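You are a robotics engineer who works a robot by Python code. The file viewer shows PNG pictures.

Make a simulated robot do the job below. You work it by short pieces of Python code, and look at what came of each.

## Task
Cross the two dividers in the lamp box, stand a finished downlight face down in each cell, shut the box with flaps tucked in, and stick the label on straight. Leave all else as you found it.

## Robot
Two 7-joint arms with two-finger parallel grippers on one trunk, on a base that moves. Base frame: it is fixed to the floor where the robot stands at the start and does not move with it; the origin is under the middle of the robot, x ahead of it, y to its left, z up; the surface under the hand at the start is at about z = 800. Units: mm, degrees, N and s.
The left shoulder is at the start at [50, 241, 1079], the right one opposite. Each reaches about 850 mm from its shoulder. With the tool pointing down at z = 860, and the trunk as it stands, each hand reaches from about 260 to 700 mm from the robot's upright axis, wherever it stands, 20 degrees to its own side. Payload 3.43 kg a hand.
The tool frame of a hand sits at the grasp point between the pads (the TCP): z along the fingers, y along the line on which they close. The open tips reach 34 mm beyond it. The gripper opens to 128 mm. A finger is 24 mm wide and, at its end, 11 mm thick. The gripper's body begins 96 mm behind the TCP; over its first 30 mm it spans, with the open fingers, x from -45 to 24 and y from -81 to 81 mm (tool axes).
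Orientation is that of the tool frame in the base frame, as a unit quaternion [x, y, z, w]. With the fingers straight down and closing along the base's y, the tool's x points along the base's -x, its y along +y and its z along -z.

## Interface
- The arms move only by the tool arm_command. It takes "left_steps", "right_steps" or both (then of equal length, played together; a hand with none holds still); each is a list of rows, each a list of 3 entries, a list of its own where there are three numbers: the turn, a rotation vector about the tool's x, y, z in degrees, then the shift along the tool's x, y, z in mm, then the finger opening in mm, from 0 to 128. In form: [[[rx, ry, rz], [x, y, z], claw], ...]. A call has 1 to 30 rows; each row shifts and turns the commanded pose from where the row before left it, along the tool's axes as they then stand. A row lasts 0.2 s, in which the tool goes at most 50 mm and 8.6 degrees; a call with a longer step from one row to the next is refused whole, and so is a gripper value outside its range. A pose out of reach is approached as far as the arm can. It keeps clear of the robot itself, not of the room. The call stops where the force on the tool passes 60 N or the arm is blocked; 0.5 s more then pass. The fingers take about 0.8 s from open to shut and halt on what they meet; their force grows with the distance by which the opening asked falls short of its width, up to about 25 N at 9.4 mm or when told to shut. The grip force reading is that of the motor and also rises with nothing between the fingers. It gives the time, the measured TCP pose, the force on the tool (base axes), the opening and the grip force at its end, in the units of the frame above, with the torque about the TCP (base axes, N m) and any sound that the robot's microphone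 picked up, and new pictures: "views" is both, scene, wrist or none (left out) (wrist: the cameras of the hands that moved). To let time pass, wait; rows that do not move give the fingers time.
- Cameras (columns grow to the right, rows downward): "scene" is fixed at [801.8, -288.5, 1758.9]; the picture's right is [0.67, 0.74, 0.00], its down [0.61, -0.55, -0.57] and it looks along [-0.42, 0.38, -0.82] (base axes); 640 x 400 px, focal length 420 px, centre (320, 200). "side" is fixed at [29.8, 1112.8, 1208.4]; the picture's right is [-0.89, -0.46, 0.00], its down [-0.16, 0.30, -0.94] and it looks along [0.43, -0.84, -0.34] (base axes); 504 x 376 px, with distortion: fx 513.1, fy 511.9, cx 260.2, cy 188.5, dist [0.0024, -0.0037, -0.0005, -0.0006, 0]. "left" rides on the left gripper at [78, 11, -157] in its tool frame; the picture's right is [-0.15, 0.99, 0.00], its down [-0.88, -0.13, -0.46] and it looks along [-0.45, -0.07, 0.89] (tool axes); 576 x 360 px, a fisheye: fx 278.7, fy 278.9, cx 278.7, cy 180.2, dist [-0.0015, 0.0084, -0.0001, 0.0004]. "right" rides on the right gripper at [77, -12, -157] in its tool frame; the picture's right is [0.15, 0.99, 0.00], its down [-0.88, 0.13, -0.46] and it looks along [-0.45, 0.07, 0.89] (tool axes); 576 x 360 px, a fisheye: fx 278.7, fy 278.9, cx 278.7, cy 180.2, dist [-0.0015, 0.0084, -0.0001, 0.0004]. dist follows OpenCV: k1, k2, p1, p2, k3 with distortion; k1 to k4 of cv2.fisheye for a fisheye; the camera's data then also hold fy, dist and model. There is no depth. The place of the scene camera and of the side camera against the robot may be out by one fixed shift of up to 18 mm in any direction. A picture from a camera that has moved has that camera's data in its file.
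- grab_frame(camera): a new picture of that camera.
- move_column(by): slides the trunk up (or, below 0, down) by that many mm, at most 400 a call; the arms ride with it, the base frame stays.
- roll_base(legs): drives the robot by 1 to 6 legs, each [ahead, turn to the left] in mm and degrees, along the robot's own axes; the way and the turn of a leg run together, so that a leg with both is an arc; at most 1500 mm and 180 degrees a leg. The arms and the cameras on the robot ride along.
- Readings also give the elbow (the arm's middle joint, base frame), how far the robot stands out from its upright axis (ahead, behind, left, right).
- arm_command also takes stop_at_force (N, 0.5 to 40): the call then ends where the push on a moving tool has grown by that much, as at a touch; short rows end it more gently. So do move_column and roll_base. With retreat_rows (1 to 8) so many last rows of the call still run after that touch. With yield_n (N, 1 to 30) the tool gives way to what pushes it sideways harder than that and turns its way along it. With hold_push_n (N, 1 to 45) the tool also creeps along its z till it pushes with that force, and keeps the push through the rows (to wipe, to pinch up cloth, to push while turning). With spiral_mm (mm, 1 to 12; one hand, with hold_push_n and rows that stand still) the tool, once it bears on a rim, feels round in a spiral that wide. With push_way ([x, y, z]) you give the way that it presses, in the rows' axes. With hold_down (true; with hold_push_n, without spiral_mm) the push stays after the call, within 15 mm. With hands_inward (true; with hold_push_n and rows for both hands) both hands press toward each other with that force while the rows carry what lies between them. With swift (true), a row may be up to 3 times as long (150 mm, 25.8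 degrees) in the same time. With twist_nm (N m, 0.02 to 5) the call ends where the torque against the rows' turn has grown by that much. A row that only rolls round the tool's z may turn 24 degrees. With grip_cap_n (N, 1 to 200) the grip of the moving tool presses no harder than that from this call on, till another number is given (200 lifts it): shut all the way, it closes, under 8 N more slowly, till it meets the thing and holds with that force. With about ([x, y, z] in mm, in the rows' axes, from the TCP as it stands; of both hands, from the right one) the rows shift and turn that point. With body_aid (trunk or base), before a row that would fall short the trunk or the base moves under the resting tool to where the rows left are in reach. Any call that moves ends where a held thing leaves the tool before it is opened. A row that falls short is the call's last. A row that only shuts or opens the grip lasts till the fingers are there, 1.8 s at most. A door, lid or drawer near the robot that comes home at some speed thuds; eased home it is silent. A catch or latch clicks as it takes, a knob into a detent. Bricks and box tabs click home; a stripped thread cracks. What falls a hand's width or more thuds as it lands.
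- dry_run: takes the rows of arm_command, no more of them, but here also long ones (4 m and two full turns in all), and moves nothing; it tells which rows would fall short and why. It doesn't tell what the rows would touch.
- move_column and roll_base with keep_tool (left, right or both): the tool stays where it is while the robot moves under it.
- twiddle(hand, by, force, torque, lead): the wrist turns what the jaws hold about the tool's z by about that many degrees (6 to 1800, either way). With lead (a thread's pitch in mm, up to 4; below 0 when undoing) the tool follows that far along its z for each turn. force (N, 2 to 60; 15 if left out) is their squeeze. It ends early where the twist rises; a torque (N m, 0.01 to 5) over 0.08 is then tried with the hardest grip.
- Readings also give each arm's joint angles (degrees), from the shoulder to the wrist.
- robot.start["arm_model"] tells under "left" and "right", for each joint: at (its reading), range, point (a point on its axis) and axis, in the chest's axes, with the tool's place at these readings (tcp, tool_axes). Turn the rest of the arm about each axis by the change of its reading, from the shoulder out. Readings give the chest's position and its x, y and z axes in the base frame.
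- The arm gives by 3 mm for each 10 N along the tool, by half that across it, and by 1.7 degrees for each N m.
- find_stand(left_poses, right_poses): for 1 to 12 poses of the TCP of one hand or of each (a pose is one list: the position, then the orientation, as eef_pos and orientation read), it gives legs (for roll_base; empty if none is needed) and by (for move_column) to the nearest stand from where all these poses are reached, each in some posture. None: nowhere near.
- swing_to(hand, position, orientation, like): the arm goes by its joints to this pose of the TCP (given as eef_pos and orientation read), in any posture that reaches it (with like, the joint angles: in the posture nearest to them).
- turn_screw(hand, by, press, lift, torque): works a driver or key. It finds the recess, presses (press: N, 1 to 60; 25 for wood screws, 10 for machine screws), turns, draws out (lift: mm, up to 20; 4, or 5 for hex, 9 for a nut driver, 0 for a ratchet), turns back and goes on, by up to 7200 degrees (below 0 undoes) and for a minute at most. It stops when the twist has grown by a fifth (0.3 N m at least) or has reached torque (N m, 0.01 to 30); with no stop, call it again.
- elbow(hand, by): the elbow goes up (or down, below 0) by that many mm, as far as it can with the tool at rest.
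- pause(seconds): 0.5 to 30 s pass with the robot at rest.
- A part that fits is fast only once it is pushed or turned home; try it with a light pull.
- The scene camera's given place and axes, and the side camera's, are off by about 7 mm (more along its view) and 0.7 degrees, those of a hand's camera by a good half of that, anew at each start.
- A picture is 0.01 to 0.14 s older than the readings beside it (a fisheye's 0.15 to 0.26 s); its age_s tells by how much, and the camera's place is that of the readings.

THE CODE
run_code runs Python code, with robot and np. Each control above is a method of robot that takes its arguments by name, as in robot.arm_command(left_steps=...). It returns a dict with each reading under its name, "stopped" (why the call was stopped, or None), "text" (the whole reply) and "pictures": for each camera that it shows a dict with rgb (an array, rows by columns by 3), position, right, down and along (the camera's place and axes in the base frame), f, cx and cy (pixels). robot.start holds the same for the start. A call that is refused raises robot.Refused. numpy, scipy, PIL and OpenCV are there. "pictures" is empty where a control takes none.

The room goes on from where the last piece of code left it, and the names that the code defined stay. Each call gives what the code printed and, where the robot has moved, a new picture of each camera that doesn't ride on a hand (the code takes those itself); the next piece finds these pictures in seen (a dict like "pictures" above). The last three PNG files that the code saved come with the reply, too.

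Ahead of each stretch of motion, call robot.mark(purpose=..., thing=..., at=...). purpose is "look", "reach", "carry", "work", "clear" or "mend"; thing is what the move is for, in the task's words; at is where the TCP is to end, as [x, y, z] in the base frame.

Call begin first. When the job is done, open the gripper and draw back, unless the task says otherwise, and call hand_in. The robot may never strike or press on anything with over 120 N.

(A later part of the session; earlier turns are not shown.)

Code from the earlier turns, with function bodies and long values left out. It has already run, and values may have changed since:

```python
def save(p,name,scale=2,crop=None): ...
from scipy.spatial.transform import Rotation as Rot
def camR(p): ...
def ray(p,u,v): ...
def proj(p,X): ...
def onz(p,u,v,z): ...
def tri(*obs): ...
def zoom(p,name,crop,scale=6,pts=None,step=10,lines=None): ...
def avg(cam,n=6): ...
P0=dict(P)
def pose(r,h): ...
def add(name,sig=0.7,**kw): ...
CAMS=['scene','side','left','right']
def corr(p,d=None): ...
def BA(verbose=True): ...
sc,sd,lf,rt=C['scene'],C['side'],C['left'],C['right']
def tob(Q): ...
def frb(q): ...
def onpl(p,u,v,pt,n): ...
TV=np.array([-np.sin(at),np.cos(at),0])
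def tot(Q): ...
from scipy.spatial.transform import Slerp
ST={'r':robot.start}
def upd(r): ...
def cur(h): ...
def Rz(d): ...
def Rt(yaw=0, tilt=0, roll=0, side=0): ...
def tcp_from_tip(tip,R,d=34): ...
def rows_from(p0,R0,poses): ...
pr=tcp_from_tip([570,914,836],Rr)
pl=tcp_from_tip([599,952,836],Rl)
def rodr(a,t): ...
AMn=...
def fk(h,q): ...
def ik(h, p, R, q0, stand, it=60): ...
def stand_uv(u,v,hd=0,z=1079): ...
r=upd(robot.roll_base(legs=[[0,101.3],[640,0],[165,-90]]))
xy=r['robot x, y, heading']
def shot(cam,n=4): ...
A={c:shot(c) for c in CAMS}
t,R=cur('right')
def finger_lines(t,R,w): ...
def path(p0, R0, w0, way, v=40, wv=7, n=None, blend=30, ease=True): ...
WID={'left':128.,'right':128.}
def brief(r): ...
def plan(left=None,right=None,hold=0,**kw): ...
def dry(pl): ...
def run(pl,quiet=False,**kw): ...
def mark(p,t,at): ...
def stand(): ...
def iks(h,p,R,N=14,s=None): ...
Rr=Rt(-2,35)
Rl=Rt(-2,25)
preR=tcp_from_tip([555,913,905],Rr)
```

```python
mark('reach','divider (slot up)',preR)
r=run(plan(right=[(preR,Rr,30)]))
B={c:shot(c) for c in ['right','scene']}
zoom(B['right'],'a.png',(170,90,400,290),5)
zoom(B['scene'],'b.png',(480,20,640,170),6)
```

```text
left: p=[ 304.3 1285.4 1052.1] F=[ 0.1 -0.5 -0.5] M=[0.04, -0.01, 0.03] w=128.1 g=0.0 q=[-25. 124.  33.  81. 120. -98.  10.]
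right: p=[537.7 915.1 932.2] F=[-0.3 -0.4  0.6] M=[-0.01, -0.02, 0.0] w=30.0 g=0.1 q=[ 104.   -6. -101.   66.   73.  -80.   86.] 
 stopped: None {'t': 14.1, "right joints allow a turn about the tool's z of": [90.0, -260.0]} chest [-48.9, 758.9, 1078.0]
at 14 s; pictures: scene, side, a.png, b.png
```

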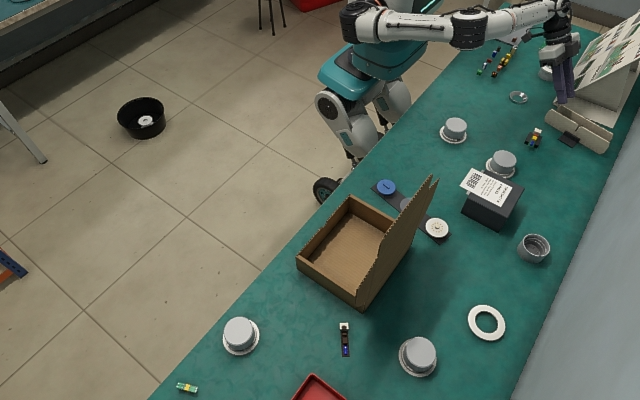

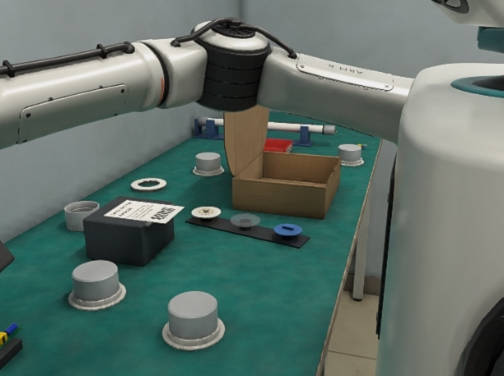

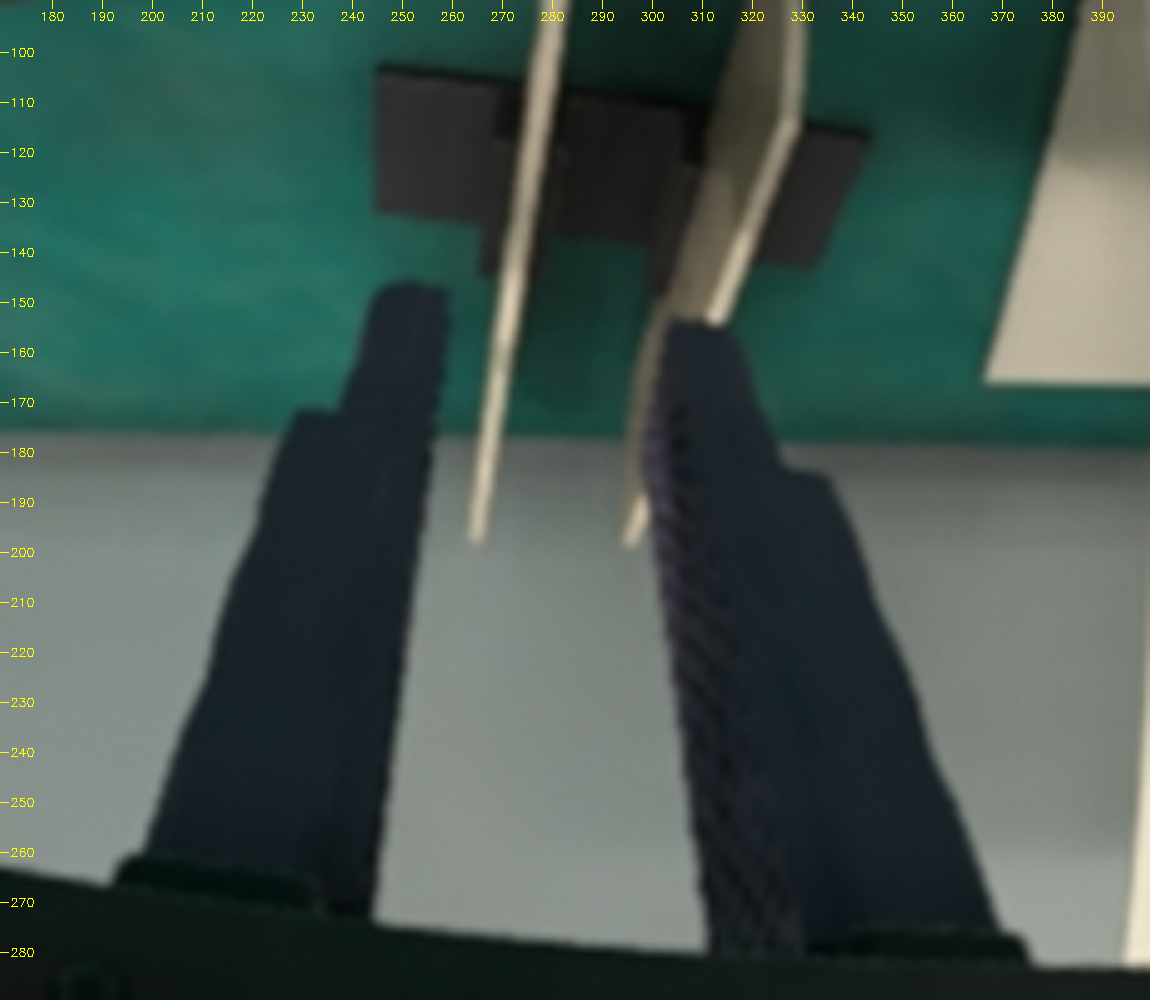

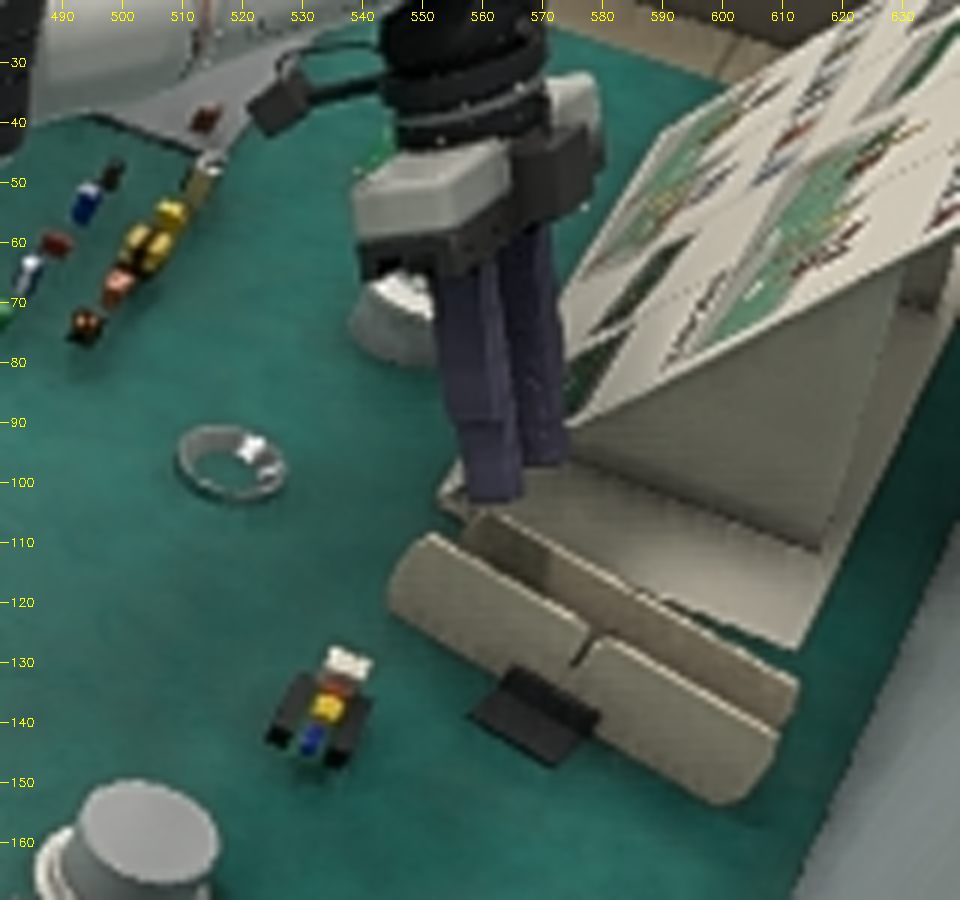

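```python
rb=corr(B['right']);t,R=cur('right')
zoom(rb,'a.png',(220,20,380,180),7,lines=finger_lines(t,R,30))
zoom(P0['scene'],'b.png',(540,98,620,160),14,step=5)
```

```text
at 14 s; pictures: a.png, b.png
```

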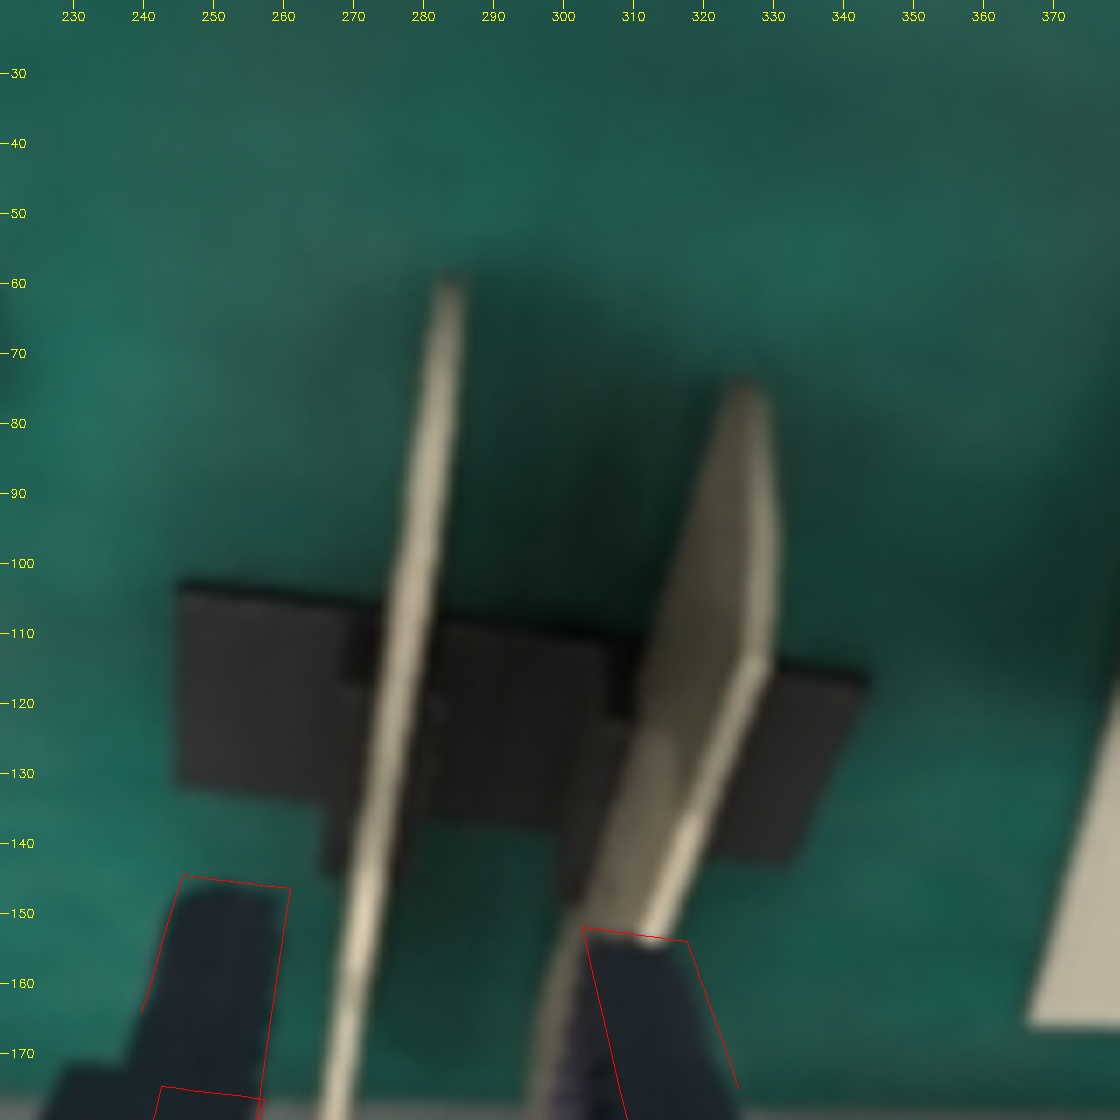

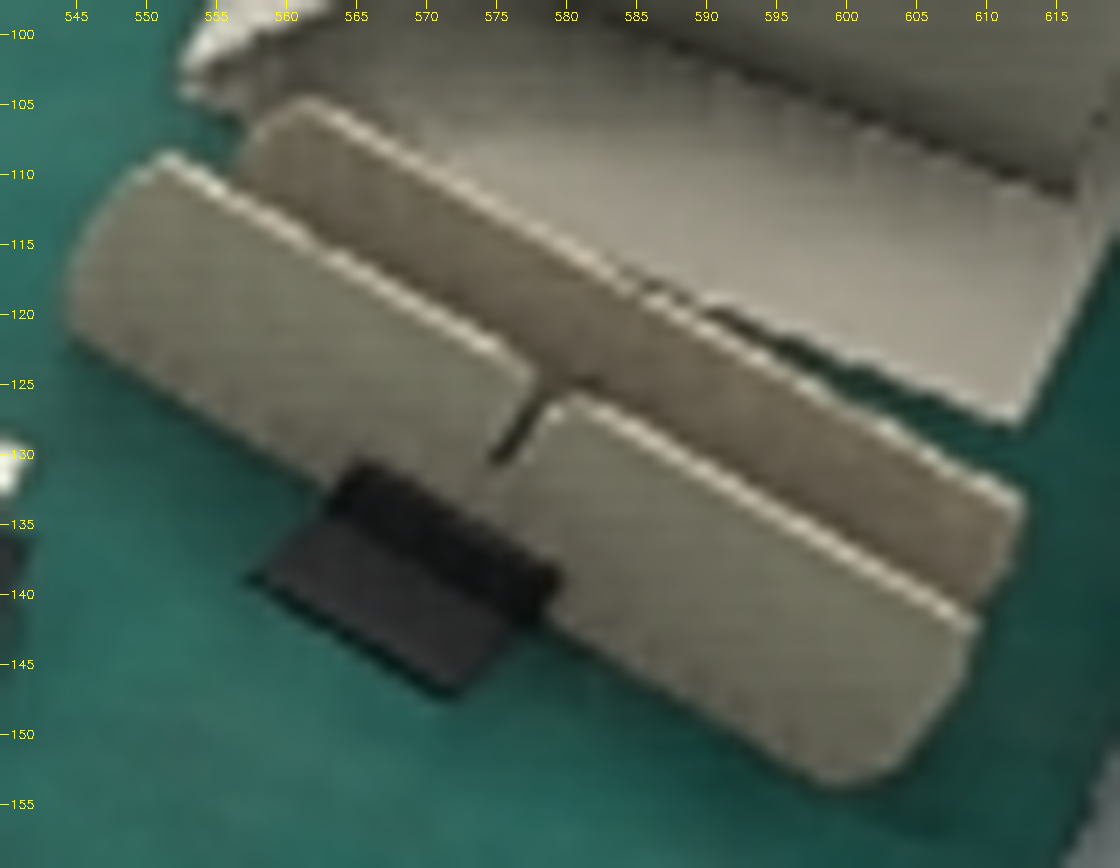

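```python
print('D1 far top',tri((rb,264.8,197.5),(sc,609,142.2)))
print('D2 far top',tri((rb,295.5,198),(sc,612.3,133.3),(lf,524.3,219.3)))
print('D2 near top',tri((rb,328,114.5),(sc,561.3,104.9),(lf,545.3,146)))
print('D1 near bottom',tri((rb,284,59),(sc,544.7,121.7)))
print('D1 slot',tri((rb,270,160),(sc,579,125.2),(lf,523,187)))
print('holder',tri((rb,245,103.5),(sc,557.3,138.7),(lf,498,166)),tri((rb,244.3,132),(sc,571.5,147.3),(lf,492.7,188)),onz(rb,343.5,117,802),onz(rb,333,143.5,802))
for u,v in[(277.7,110),(274.3,130),(270,160),(264.8,197.5)]: print('D1',onz(rb,u,v,851))
print('D1 bottom',onz(rb,284,59,803))
for u,v in[(328,114.5),(317.5,138),(295.5,198)]: print('D2',onz(rb,u,v,851))
print('D2 bottom',onz(rb,325.5,74,803))
n=np.array([0,1.,0]);pt=np.array([628,911.5,0])
for nm,u,v in[('nt',551.3,109),('n mid',545.8,114.5),('nb',544.7,121.7),('slot bottom',575,130.7),('slot mouth a',575,122.7),('mouth b',581,126),('ft',609,142.2),('fmid',607.8,147),('fb',599,154)]: print(nm,onpl(sc,u,v,pt,n))
print(t,R.as_rotvec(degrees=True),(Rr.inv()*R).as_rotvec(degrees=True))
```

```text
D1 far top (array([724.1, 904.8, 855.3]), [1.3, 1.3])
D2 far top (array([712. , 945.6, 856. ]), [1.9, 1.8, 2.2])
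D2 near top (array([546.4, 949.3, 854.9]), [3.3, 2.6, 3.7])
D1 near bottom (array([539.8, 908.7, 801.6]), [1.3, 1.3])
D1 slot (array([628.4, 907.5, 854.1]), [2.4, 2.3, 3.1])
holder (array([604.1, 873.4, 800.4]), [2.8, 1.8, 2.9]) (array([653. , 871.4, 801.6]), [3.3, 1.8, 2.2]) [608.7 982.8 802. ] [660.3 983.5 802. ]
D1 [557.8 908.9 851. ]
D1 [585.4 908.  851. ]
D1 [637.8 907.2 851. ]
D1 [736.4 905.5 851. ]
D1 bottom [540.1 909.4 803. ]
D2 [555.4 951.2 851. ]
D2 [589.6 949.  851. ]
D2 [727.5 947.2 851. ]
D2 bottom [551.2 949.7 803. ]
nt [536.  911.5 850.7]
n mid [530.  911.5 823.5]
nb [538.2 911.5 798.1]
slot bottom [628.7 911.5 825.1]
slot mouth a [615.9 911.5 849.6]
mouth b [635.1 911.5 849.9]
ft [723.2 911.5 848.6]
fmid [728.7 911.5 832.5]
fb [722.  911.5 795.9]
[537.7 915.1 932.2] [  2.6 145.2  -0.9] [0.1 0.2 0. ]
at 14 s; pictures: none, as the robot has not moved
```

```python
Rr=Rt(-1.2,35)
g1=tcp_from_tip([570.5,909.3,835],Rr)
mark('reach','divider (slot up)',g1)
pl_=plan(right=[(g1+[-4,0,35],Rr,22),(g1,Rr,22)],v=25)
pl_['right_steps']+=[[[0,0,0],[0,0,0],0]]
r=run(pl_)
G1=cur('right')
B2={c:shot(c) for c in ['right','scene']}
zoom(B2['right'],'a.png',(190,40,380,290),4)
zoom(B2['scene'],'b.png',(520,60,640,170),8)
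```

```text
left: p=[ 304.3 1285.5 1051.9] F=[0.2 0.1 0. ] M=[-0.02, -0.02, 0.02] w=128.1 g=0.0 q=[-25. 124.  33.  81. 119. -98.  10.]
right: p=[548.8 908.1 862.6] F=[-0.4  0.   0.5] M=[0.01, 0.0, 0.0] w=1.9 g=24.9 q=[  97.   -5. -106.   66.   68.  -74.   88.] 
 stopped: None {'t': 15.7, "right joints allow a turn about the tool's z of": [110.0, -260.0]} chest [-49.2, 758.3, 1079.4]
at 16 s; pictures: scene, side, a.png, b.png
```

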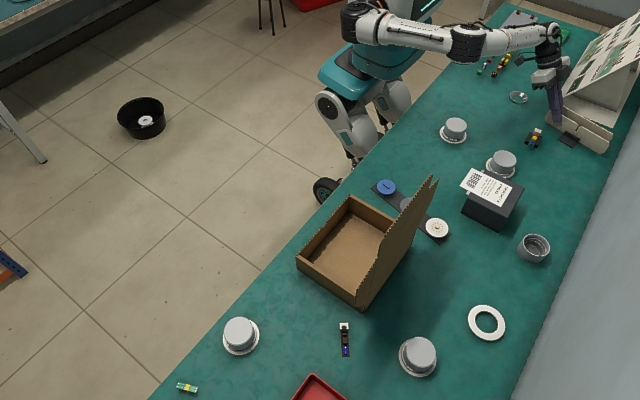

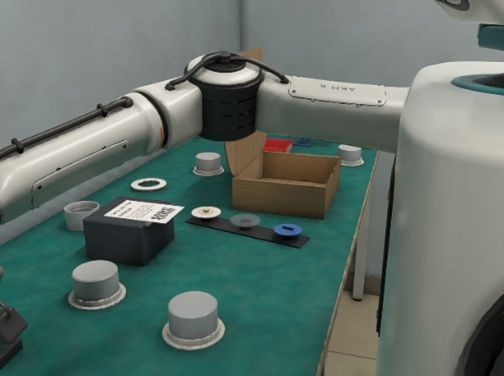

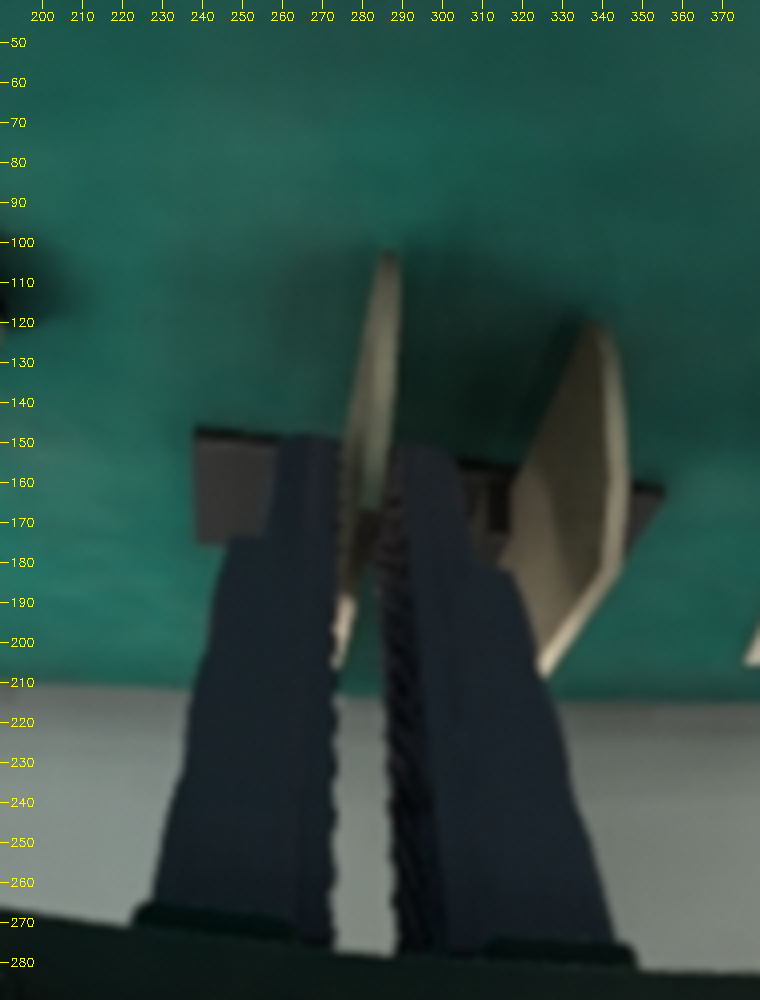

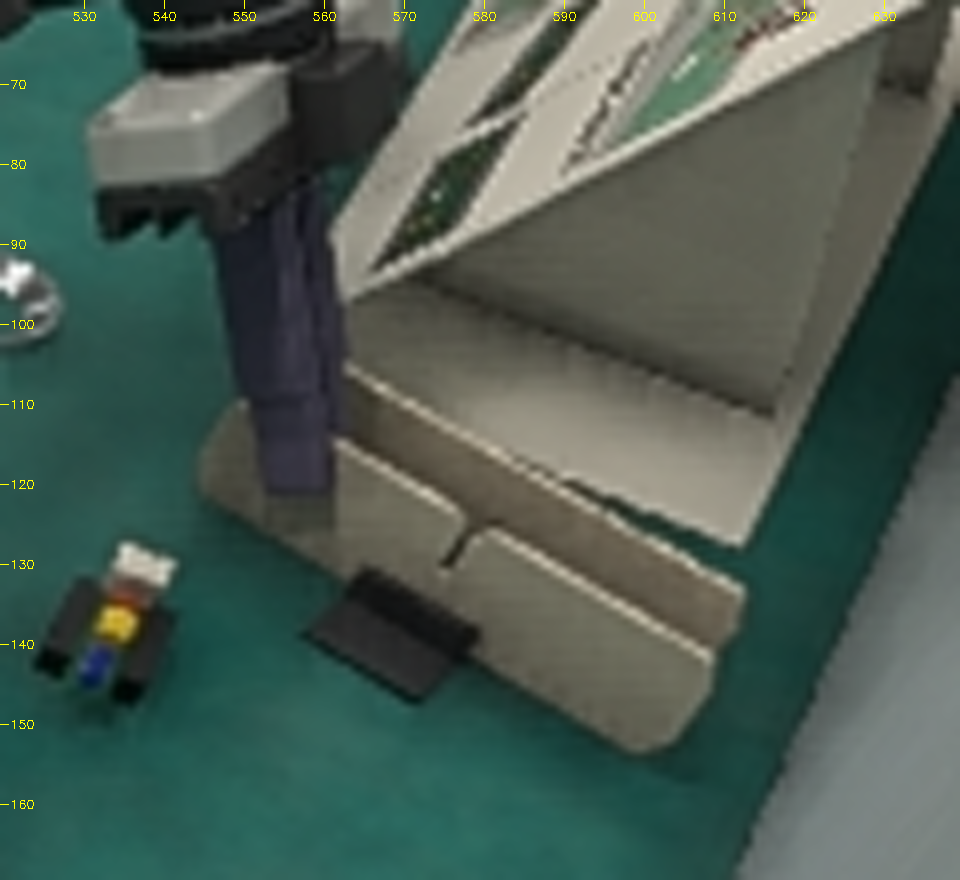

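```python
r=robot.grab_frame(camera='right');print(r.keys());print(r['text'])
p=r['pictures']['right']
def camrel(p,t,R): return R.inv().apply(p['position']-t),(R.inv().apply(camR(p)))
MOUNT={h:camrel(P0[h],*pose(robot.start,h)) for h in('left','right')}
def toolof(p,h):
    m,Rc=MOUNT[h];R=Rot.from_matrix(camR(p).T@np.linalg.inv(Rc.T));return p['position']-R.apply(m),R
print(MOUNT)
for q in(B['right'],B2['right'],p): t,R=toolof(q,'right');print(t,(Rr.inv()*R).as_rotvec(degrees=True))
B2['right']=shot('right')
zoom(B2['right'],'a.png',(190,40,380,290),4)
```

```text
dict_keys(['stopped', 'text', 'taken', 'pictures'])
taken
{'left': (array([  76.4,    9.9, -155.8]), array([[-0.1,  1. , -0. ],
       [-0.9, -0.1, -0.5],
       [-0.5, -0.1,  0.9]])), 'right': (array([  78.9,   -9.7, -157.3]), array([[ 0.1,  1. ,  0. ],
       [-0.9,  0.1, -0.5],
       [-0.5,  0.1,  0.9]]))}
[538.8 914.7 931.8] [0.4 0.2 0.7]
[550.9 908.6 862.6] [-0.3 -0.1  0.1]
[550.9 908.6 862.6] [-0.3 -0.1  0.1]
at 16 s; pictures: a.png
```

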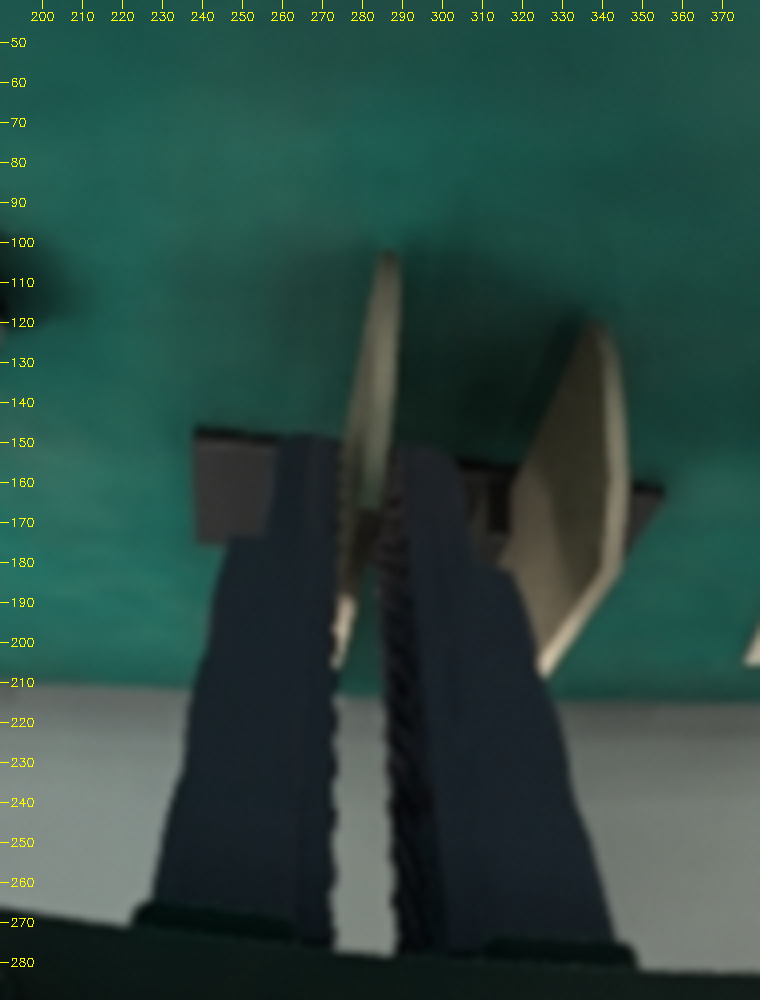

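```python
def settle(s=0.5,quiet=True):
    r=upd(robot.pause(seconds=s))
    if not quiet: brief(r)
    return r
settle(quiet=False)
B2['right']=shot('right');B2['scene']=shot('scene')
t,R=toolof(B2['right'],'right');print(t,(Rr.inv()*R).as_rotvec(degrees=True),(Rr.inv()*cur('right')[1]).as_rotvec(degrees=True))
print(camrel(B2['right'],*cur('right'))[0])
zoom(B2['right'],'a.png',(190,40,380,290),4)
G1=cur('right')
```

```text
left: p=[ 304.3 1285.4 1051.9] F=[ 0.3 -0.4 -0.8] M=[0.0, -0.01, 0.03] w=128.1 g=0.1 q=[-25. 124.  33.  81. 119. -98.  10.]
right: p=[548.8 908.1 862.5] F=[-0.3  0.1 -0.2] M=[0.0, -0.01, -0.03] w=2.2 g=24.4 q=[  97.   -5. -106.   66.   68.  -74.   88.] 
 stopped: None {'t': 16.2} chest [-49.1, 758.3, 1079.4]
[550.9 908.6 862.6] [-0.3 -0.1  0.1] [-0.2 -0.2  0.2]
[  77.    -9.5 -156.3]
at 16 s; pictures: scene, side, a.png
```

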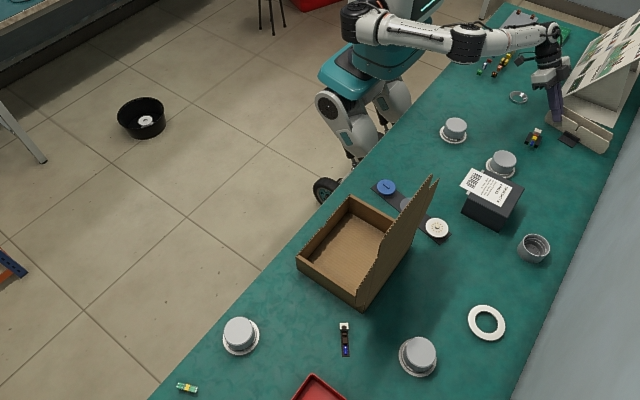

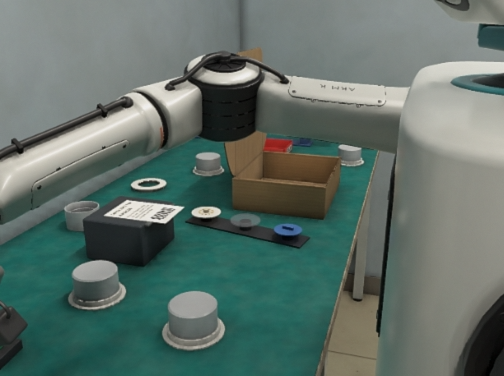

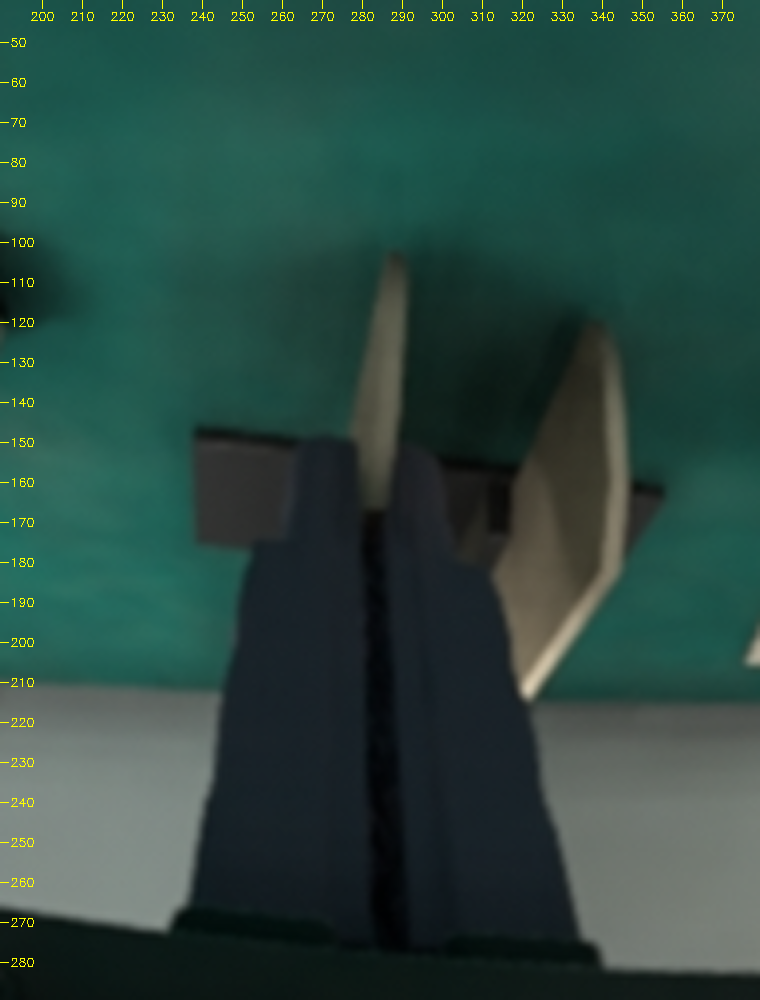

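```python
CMD={h:pose(ST['r'],h) for h in('left','right')}
def cur(h): return CMD[h]
def meas(h): return pose(ST['r'],h)
def resync(hs=('left','right')):
    for h in hs: CMD[h]=meas(h)
def apply_rows(p,R,rows):
    for rv,sh,w in rows: p=p+R.apply(sh);R=R*Rot.from_rotvec(rv,degrees=True)
    return p,R
def run(pl,quiet=False,gain=.3,**kw):
    r=upd(robot.arm_command(**pl,**kw))
    for k,v in pl.items():
        h=k.split('_')[0];WID[h]=v[-1][2]
        p,R=apply_rows(*CMD[h],v);pm,Rm=meas(h)
        d=pm-p;dr=(R.inv()*Rm).as_rotvec(degrees=True)
        if r['stopped'] or np.linalg.norm(d)>5 or np.linalg.norm(dr)>2.5 or 'hold_push_n' in kw or 'yield_n' in kw:
            CMD[h]=(pm,Rm)
        else: CMD[h]=(p+gain*d,R*Rot.from_rotvec(gain*dr,degrees=True))
        if not quiet: print(h,'off',d,dr)
    if not quiet: brief(r)
    return r
def shot(cam,n=4):
    p=avg(cam,n);p['cam']=cam
    if cam in('left','right'):
        t,R=cur(cam);p['tool']=(t,R);m,Rc=MOUNT[cam]
        p['given']=(p['position'],camR(p))
        p['position']=t+R.apply(m);p['right'],p['down'],p['along']=R.apply(Rc)
    return p
def rob(q):
    s=stand();return Rz(s[2]).apply(q)+[s[0],s[1],0]
hd=stand()[2];print(hd)
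t,R=cur('right')
carR=rob([370,-130,1010]);RcarR=Rt(hd+90,35)
pl_=plan(right=[(t+[0,0,40],R,0),(t+[-20,-20,90],R,0),(carR,RcarR,0)],blend=20)
d=dry(pl_)
if 'every row' in d['text']:
    mark('carry','divider (slot up)',carR);r=run(pl_)
```

```text
9.572526188631013
dry 18 rows: every row is in reach
right off [-1.3 -0.   2. ] [ 0.2  0.  -0.2]
left: p=[ 304.4 1285.4 1052.1] F=[-0.1 -0.3 -0.2] M=[0.0, 0.01, -0.01] w=128.1 g=0.2 q=[-25. 124.  33.  81. 119. -98.  10.]
right: p=[ 336.1  691.6 1012. ] F=[0.7 0.4 0.6] M=[0.04, 0.0, 0.0] w=2.2 g=25.2 q=[104.  62. -80. 119. 124. -75. -30.] 
 stopped: None {'t': 20.2, "right joints allow a turn about the tool's z of": [210.0, -150.0]} chest [-49.2, 758.3, 1079.1]
at 20 s; pictures: scene, side
```

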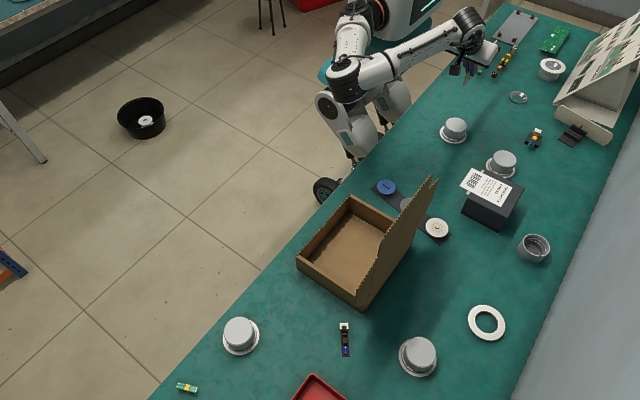

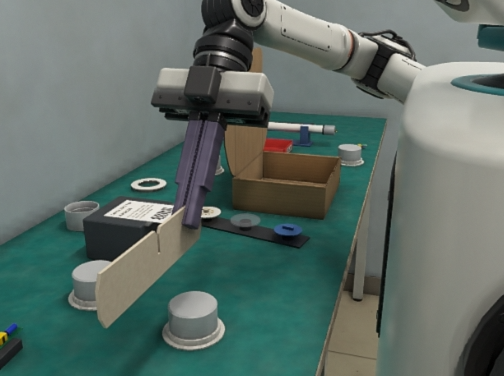

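```python
e0=np.array([507,1002,803.]);print(tot(e0),tot(onpl(sc,640,58,e0,TV)),tot(onpl(sc,600,78.5,e0,TV)))
def worldfk(h,q,s=None):
    s=s or stand();t,Rm,pts,_=fk(h,q);Rb=Rz(s[2]);o=np.array([s[0],s[1],s[3]])
    return Rb.apply(t)+o,Rb*Rot.from_matrix(Rm),Rb.apply(pts)+o
ql=np.array(ST['r']['left_joint angles'])
for tgt in ([480,975,1010],[530,955,965]):
    q1,e,pts=ik('left',tgt,Rt(-1.2,25),[90,19,-90,69,74,-71,41],stand());print(q1,e)
    for f in np.linspace(0,1,11):
        t,R,pts=worldfk('left',ql+f*(q1-ql));print(tot(t+R.apply([0,0,34])),tot(pts[3]),R.apply([0,0,1]))
```

```text
[692.  884.4 803. ] [ 832.3  884.4 1037.1] [775.7 884.4 941.2]
[113.1  33.3 -95.   94.   90.6 -80.4  50.7] 1.6851713805908116e-13
[ 547.7 1202.5 1019. ] [ 253.6 1242.5 1236.2] [ 0.  0. -1.]
[ 521.7 1259.1 1003.6] [ 207.7 1270.7 1208.3] [ 0.1 -0.  -1. ]
[ 506.6 1283.7  967.4] [ 179.8 1290.4 1165.6] [ 0.2 -0.1 -1. ]
[ 511.  1274.6  923.4] [ 174.1 1300.8 1116.8] [ 0.2 -0.2 -1. ]
[ 534.9 1235.   886.2] [ 191.  1301.6 1071.7] [ 0.3 -0.3 -0.9]
[ 570.6 1172.   866.4] [ 226.9 1292.8 1039.4] [ 0.3 -0.4 -0.9]
[ 607.2 1095.4  867.4] [ 274.8 1275.2 1026.8] [ 0.3 -0.4 -0.9]
[ 636.  1016.4  885.3] [ 325.7 1249.7 1037.2] [ 0.3 -0.4 -0.9]
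[654.2 945.6 913. ] [ 370.2 1217.6 1070. ] [ 0.3 -0.3 -0.9]
[664.8 891.6 944.5] [ 399.9 1180.5 1121.2] [ 0.3 -0.2 -0.9]
[674.3 860.1 979.2] [ 409.  1139.7 1183.5] [ 0.4 -0.  -0.9]
[104.   25.7 -92.4  83.1  83.7 -78.1  48. ] 2.926433380592935e-13
[ 547.7 1202.5 1019. ] [ 253.6 1242.5 1236.2] [ 0.  0. -1.]
[ 523.4 1266.3  997.7] [ 209.1 1272.4 1204. ] [ 0.1 -0.  -1. ]
[ 508.5 1296.5  953.6] [ 182.7 1292.4 1157.3] [ 0.2 -0.1 -1. ]
[ 513.2 1290.5  899.7] [ 178.8 1301.7 1104.6] [ 0.2 -0.2 -1. ]
[ 538.7 1251.2  851.7] [ 197.7 1299.9 1055.7] [ 0.2 -0.3 -0.9]
[ 578.  1185.6  821.7] [ 236.  1287.2 1019.7] [ 0.2 -0.4 -0.9]
[ 620.7 1104.2  814.6] [ 286.7 1264.4 1003.4] [ 0.2 -0.4 -0.9]
[ 657.4 1018.5  828.1] [ 341.  1232.7 1010.1] [ 0.2 -0.4 -0.9]
[684.2 939.4 855.7] [ 389.5 1193.9 1039.6] [ 0.2 -0.3 -0.9]
[703.1 875.2 891.5] [ 424.  1149.6 1087.8] [ 0.3 -0.2 -0.9]
[719.4 830.8 934.2] [ 438.6 1101.7 1147.9] [ 0.4 -0.  -0.9]
at 20 s; pictures: none, as the robot has not moved
```

```python
Rl=Rt(-1.2,25)
tgt=np.array([465,985,1030.])
q1,e,pts=ik('left',tgt,Rl,[100,25,-90,80,80,-75,45],stand());print(q1,e)
mark('reach','divider (slot down)',tgt)
r=upd(robot.swing_to(hand='left',position=list(map(float,tgt)),orientation=list(map(float,Rl.as_quat())),like=list(map(float,q1))))
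brief(r);resync(['left'])
preL=tcp_from_tip([585,949.5,900],Rl)
pl_=plan(left=[(preL,Rl,26)],hold=1);d=dry(pl_)
```

```text
[116.8  35.7 -95.7  96.   93.6 -81.5  50.1] 2.0378479327318504e-13
left: p=[ 464.7  984.  1029.8] F=[ 0.3 -0.3  0.1] M=[0.0, 0.01, 0.03] w=128.1 g=0.1 q=[114.  36. -91.  96.  91. -84.  50.]
right: p=[ 335.9  691.8 1011.8] F=[-0.1 -0.5  0.2] M=[-0.02, 0.01, 0.0] w=2.2 g=24.8 q=[103.  62. -80. 119. 123. -75. -30.] 
 stopped: None {'t': 25.2} chest [-49.5, 758.9, 1079.9]
dry 6 rows: every row is in reach
at 25 s; pictures: scene, side
```

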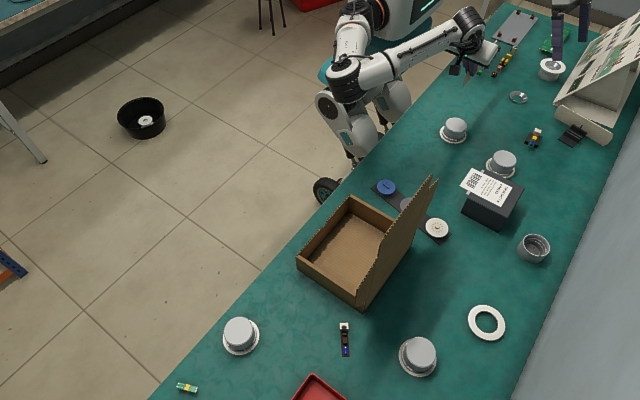

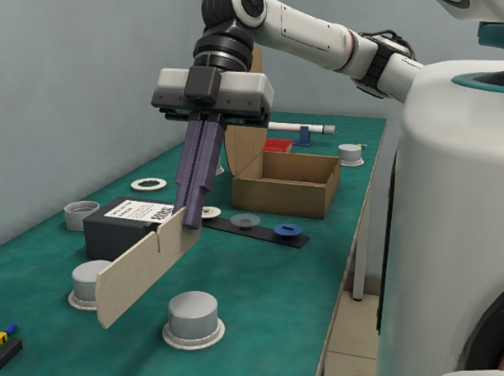

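```python
E0=shot('left')
mark('reach','divider (slot down)',preL)
r=run(pl_)
E={c:shot(c) for c in ['left','scene','side']}
lb=corr(E['left']);t,R=cur('left')
zoom(lb,'a.png',(200,20,380,230),5,lines=finger_lines(t,R,26))
zoom(E['scene'],'b.png',(540,90,620,160),12,step=5)
zoom(E['side'],'c.png',(85,190,225,340),7)
```

```text
left off [ 0.9 -0.8 -0.5] [-0.  -0.1 -0. ]
left: p=[571.5 949.  930.3] F=[ 0.1  0.9 -0.6] M=[0.02, 0.03, 0.02] w=25.9 g=0.1 q=[101.  20. -96.  72.  84. -72.  43.]
right: p=[ 335.9  691.9 1011.8] F=[-0.1  0.   0. ] M=[0.03, 0.04, 0.02] w=2.2 g=24.6 q=[103.  62. -80. 119. 123. -75. -30.] 
 stopped: None {'t': 26.7, "left joints allow a turn about the tool's z of": [210.0, -130.0]} chest [-48.3, 758.0, 1078.1]
at 27 s; pictures: scene, side, a.png, b.png, c.png
```

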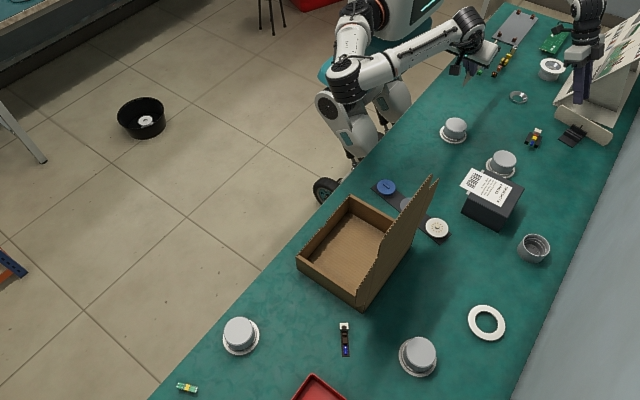

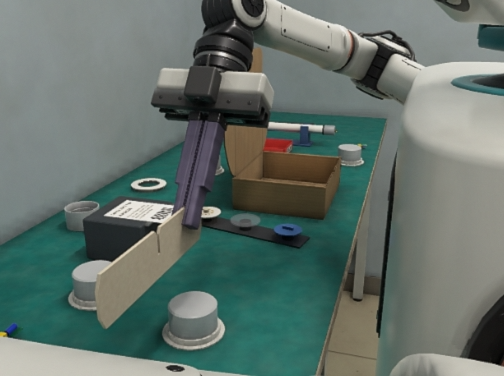

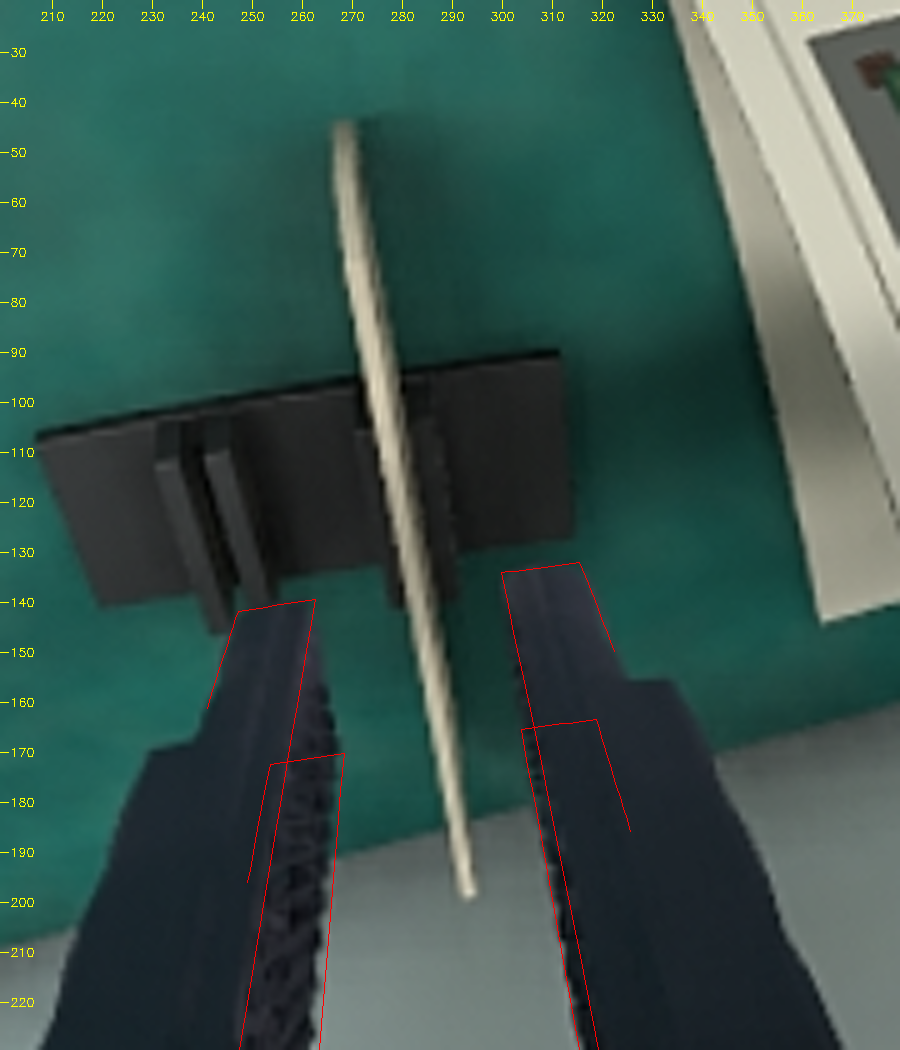

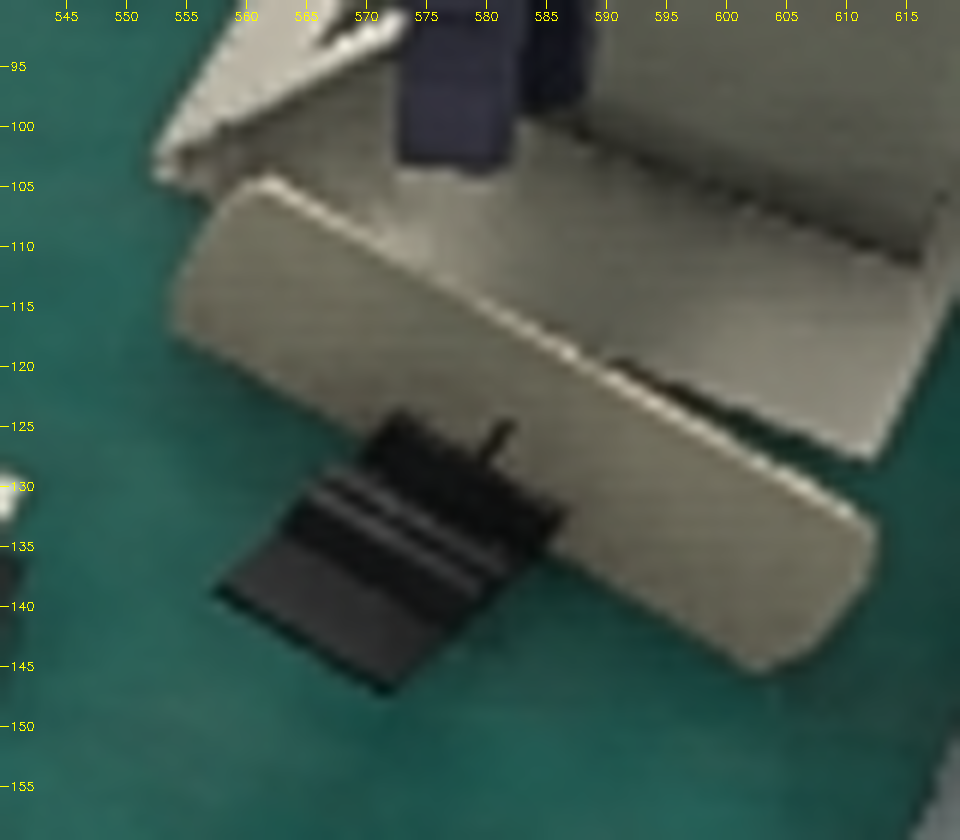

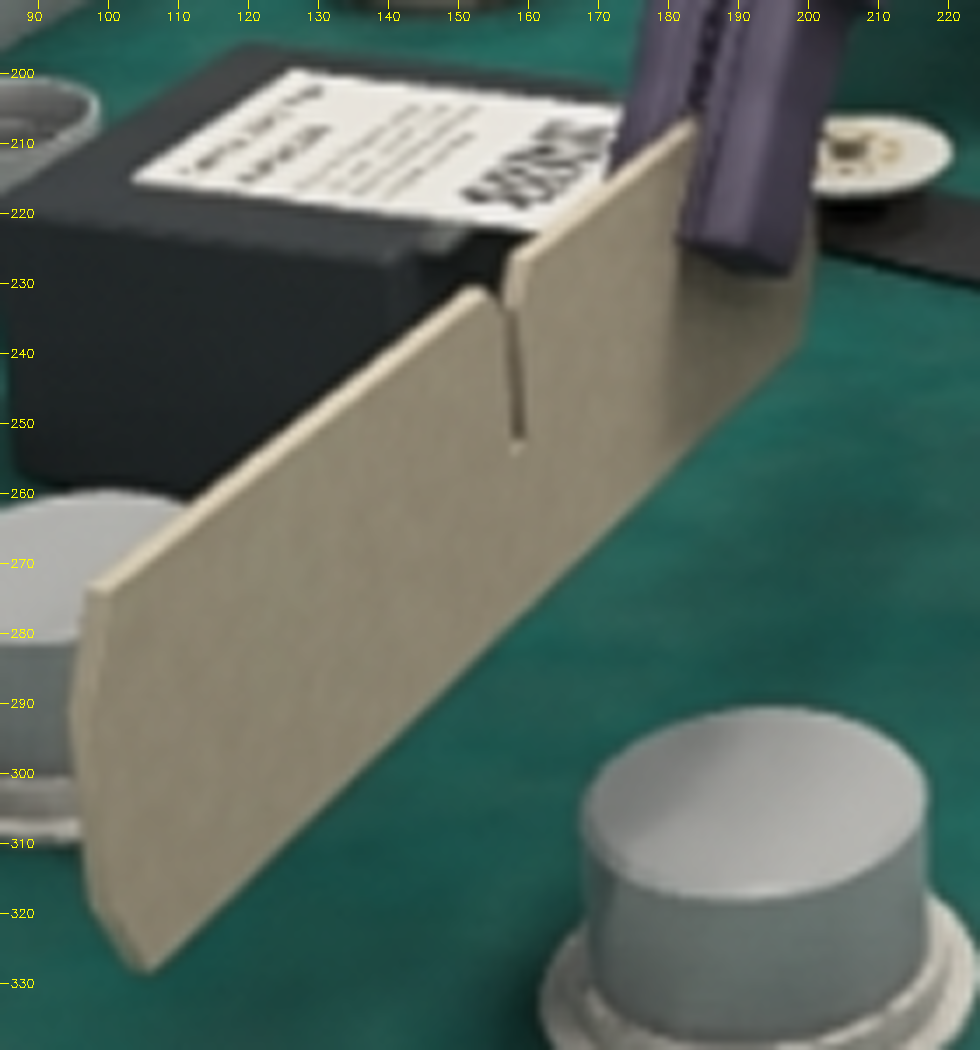

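```python
for u,v in[(276,100),(283,140),(293,198.5)]: print('D2',onz(lb,u,v,854))
print('D2 bottom',onz(lb,268,43.5,803))
print('far top',tri((lb,293,198.5),(sc,612.3,133.3)),'near bottom',tri((lb,268,43.5),(sc,554,117)))
for u,v in[(206.7,106.5),(311.3,90),(314.3,127),(219.7,141)]: print('holder',onz(lb,u,v,802))
print('slot D1 in holder',onz(lb,239,111,818))
n=np.array([0,1.,0]);pt=np.array([628,951,0])
for nm,u,v in[('nt',561.5,104.7),('nb',554,117),('slot top',581.7,124.7),('slot',579.7,128),('ft',612.3,133.3),('fb',602.5,145.5)]: print(nm,onpl(sc,u,v,pt,n))
# D1 in the right hand: face toward the camera is at tool x-plane y=+-1.5
t,R=cur('right');ny=R.apply([0,1,0]);s_=np.sign(ny@(sd['position']-t));pt=t+1.5*s_*ny
Rlev=R*Rot.from_euler('y',35,degrees=True)
tip=t+R.apply([0,0,34])
for nm,u,v in[('slot bottom',158.5,254),('mouth far',153.5,231),('mouth near',159.5,226.5),('end top',100,274.5),('end mid',99,292),('end low',100,316),('end bottom',106.3,328.3),('bottom near',199,238),('tipcorner',182,224)]:
    Q=onpl(sd,u,v,pt,ny);print(nm,Rlev.inv().apply(Q-tip))
print(Rlev.apply([0,0,1]))
```

```text
D2 [572.2 948.5 854. ]
D2 [617.3 947.4 854. ]
D2 [713.1 944.9 854. ]
D2 bottom [545.2 948.7 803. ]
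far top (array([712.9, 945. , 854.4]), [0.2, 0.2]) near bottom (array([547. , 948.9, 800.7]), [0.8, 0.8])
holder [600.9 873.6 802. ]
holder [603.9 982.  802. ]
holder [654.7 981.2 802. ]
holder [652.1 871.6 802. ]
slot D1 in holder [603.2 908.6 818. ]
nt [547.4 951.  851.9]
nb [547.3 951.  799.6]
slot top [629.4 951.  824.9]
slot [630.  951.  811.1]
ft [712.7 951.  850.2]
fb [712.3 951.  797. ]
slot bottom [-62.9   1.5   2.8]
mouth far [-69.5   1.5 -25. ]
mouth near [-57.8   1.5 -24.7]
end top [-156.     1.5  -23.9]
end mid [-159.6    1.5   -9.8]
end low [-161.6    1.5   11.6]
end bottom [-155.3    1.5   27.7]
bottom near [30.6  1.5 27.3]
tipcorner [-10.4   1.5  -7.6]
[ 0.  0. -1.]
at 27 s; pictures: none, as the robot has not moved
```

```python
Rl=Rt(-1.4,25)
g2=tcp_from_tip([598.5,947.9,834],Rl)
mark('reach','divider (slot down)',g2)
pl_=plan(left=[(g2+[-3,0,30],Rl,20),(g2,Rl,20)],v=25)
pl_['left_steps']+=[[[0,0,0],[0,0,0],0]]*2
r=run(pl_)
G2=cur('left')
F={c:shot(c) for c in ['left','scene']}
zoom(F['left'],'a.png',(190,40,380,290),4)
zoom(F['scene'],'b.png',(540,90,620,160),12,step=5)
```

```text
left off [0.8 1.6 1.3] [0.3 0.2 0.2]
left: p=[584.9 949.9 866.1] F=[-0.2  0.2  0. ] M=[0.0, 0.01, -0.02] w=2.0 g=25.0 q=[ 95.  18. -99.  68.  81. -66.  43.]
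right: p=[ 336.   691.8 1011.8] F=[ 0.  -0.6  0.2] M=[-0.02, -0.02, -0.01] w=2.2 g=25.2 q=[103.  62. -80. 119. 123. -75. -30.] 
 stopped: None {'t': 28.6, "left joints allow a turn about the tool's z of": [210.0, -130.0]} chest [-48.6, 758.5, 1079.7]
at 29 s; pictures: scene, side, a.png, b.png
```

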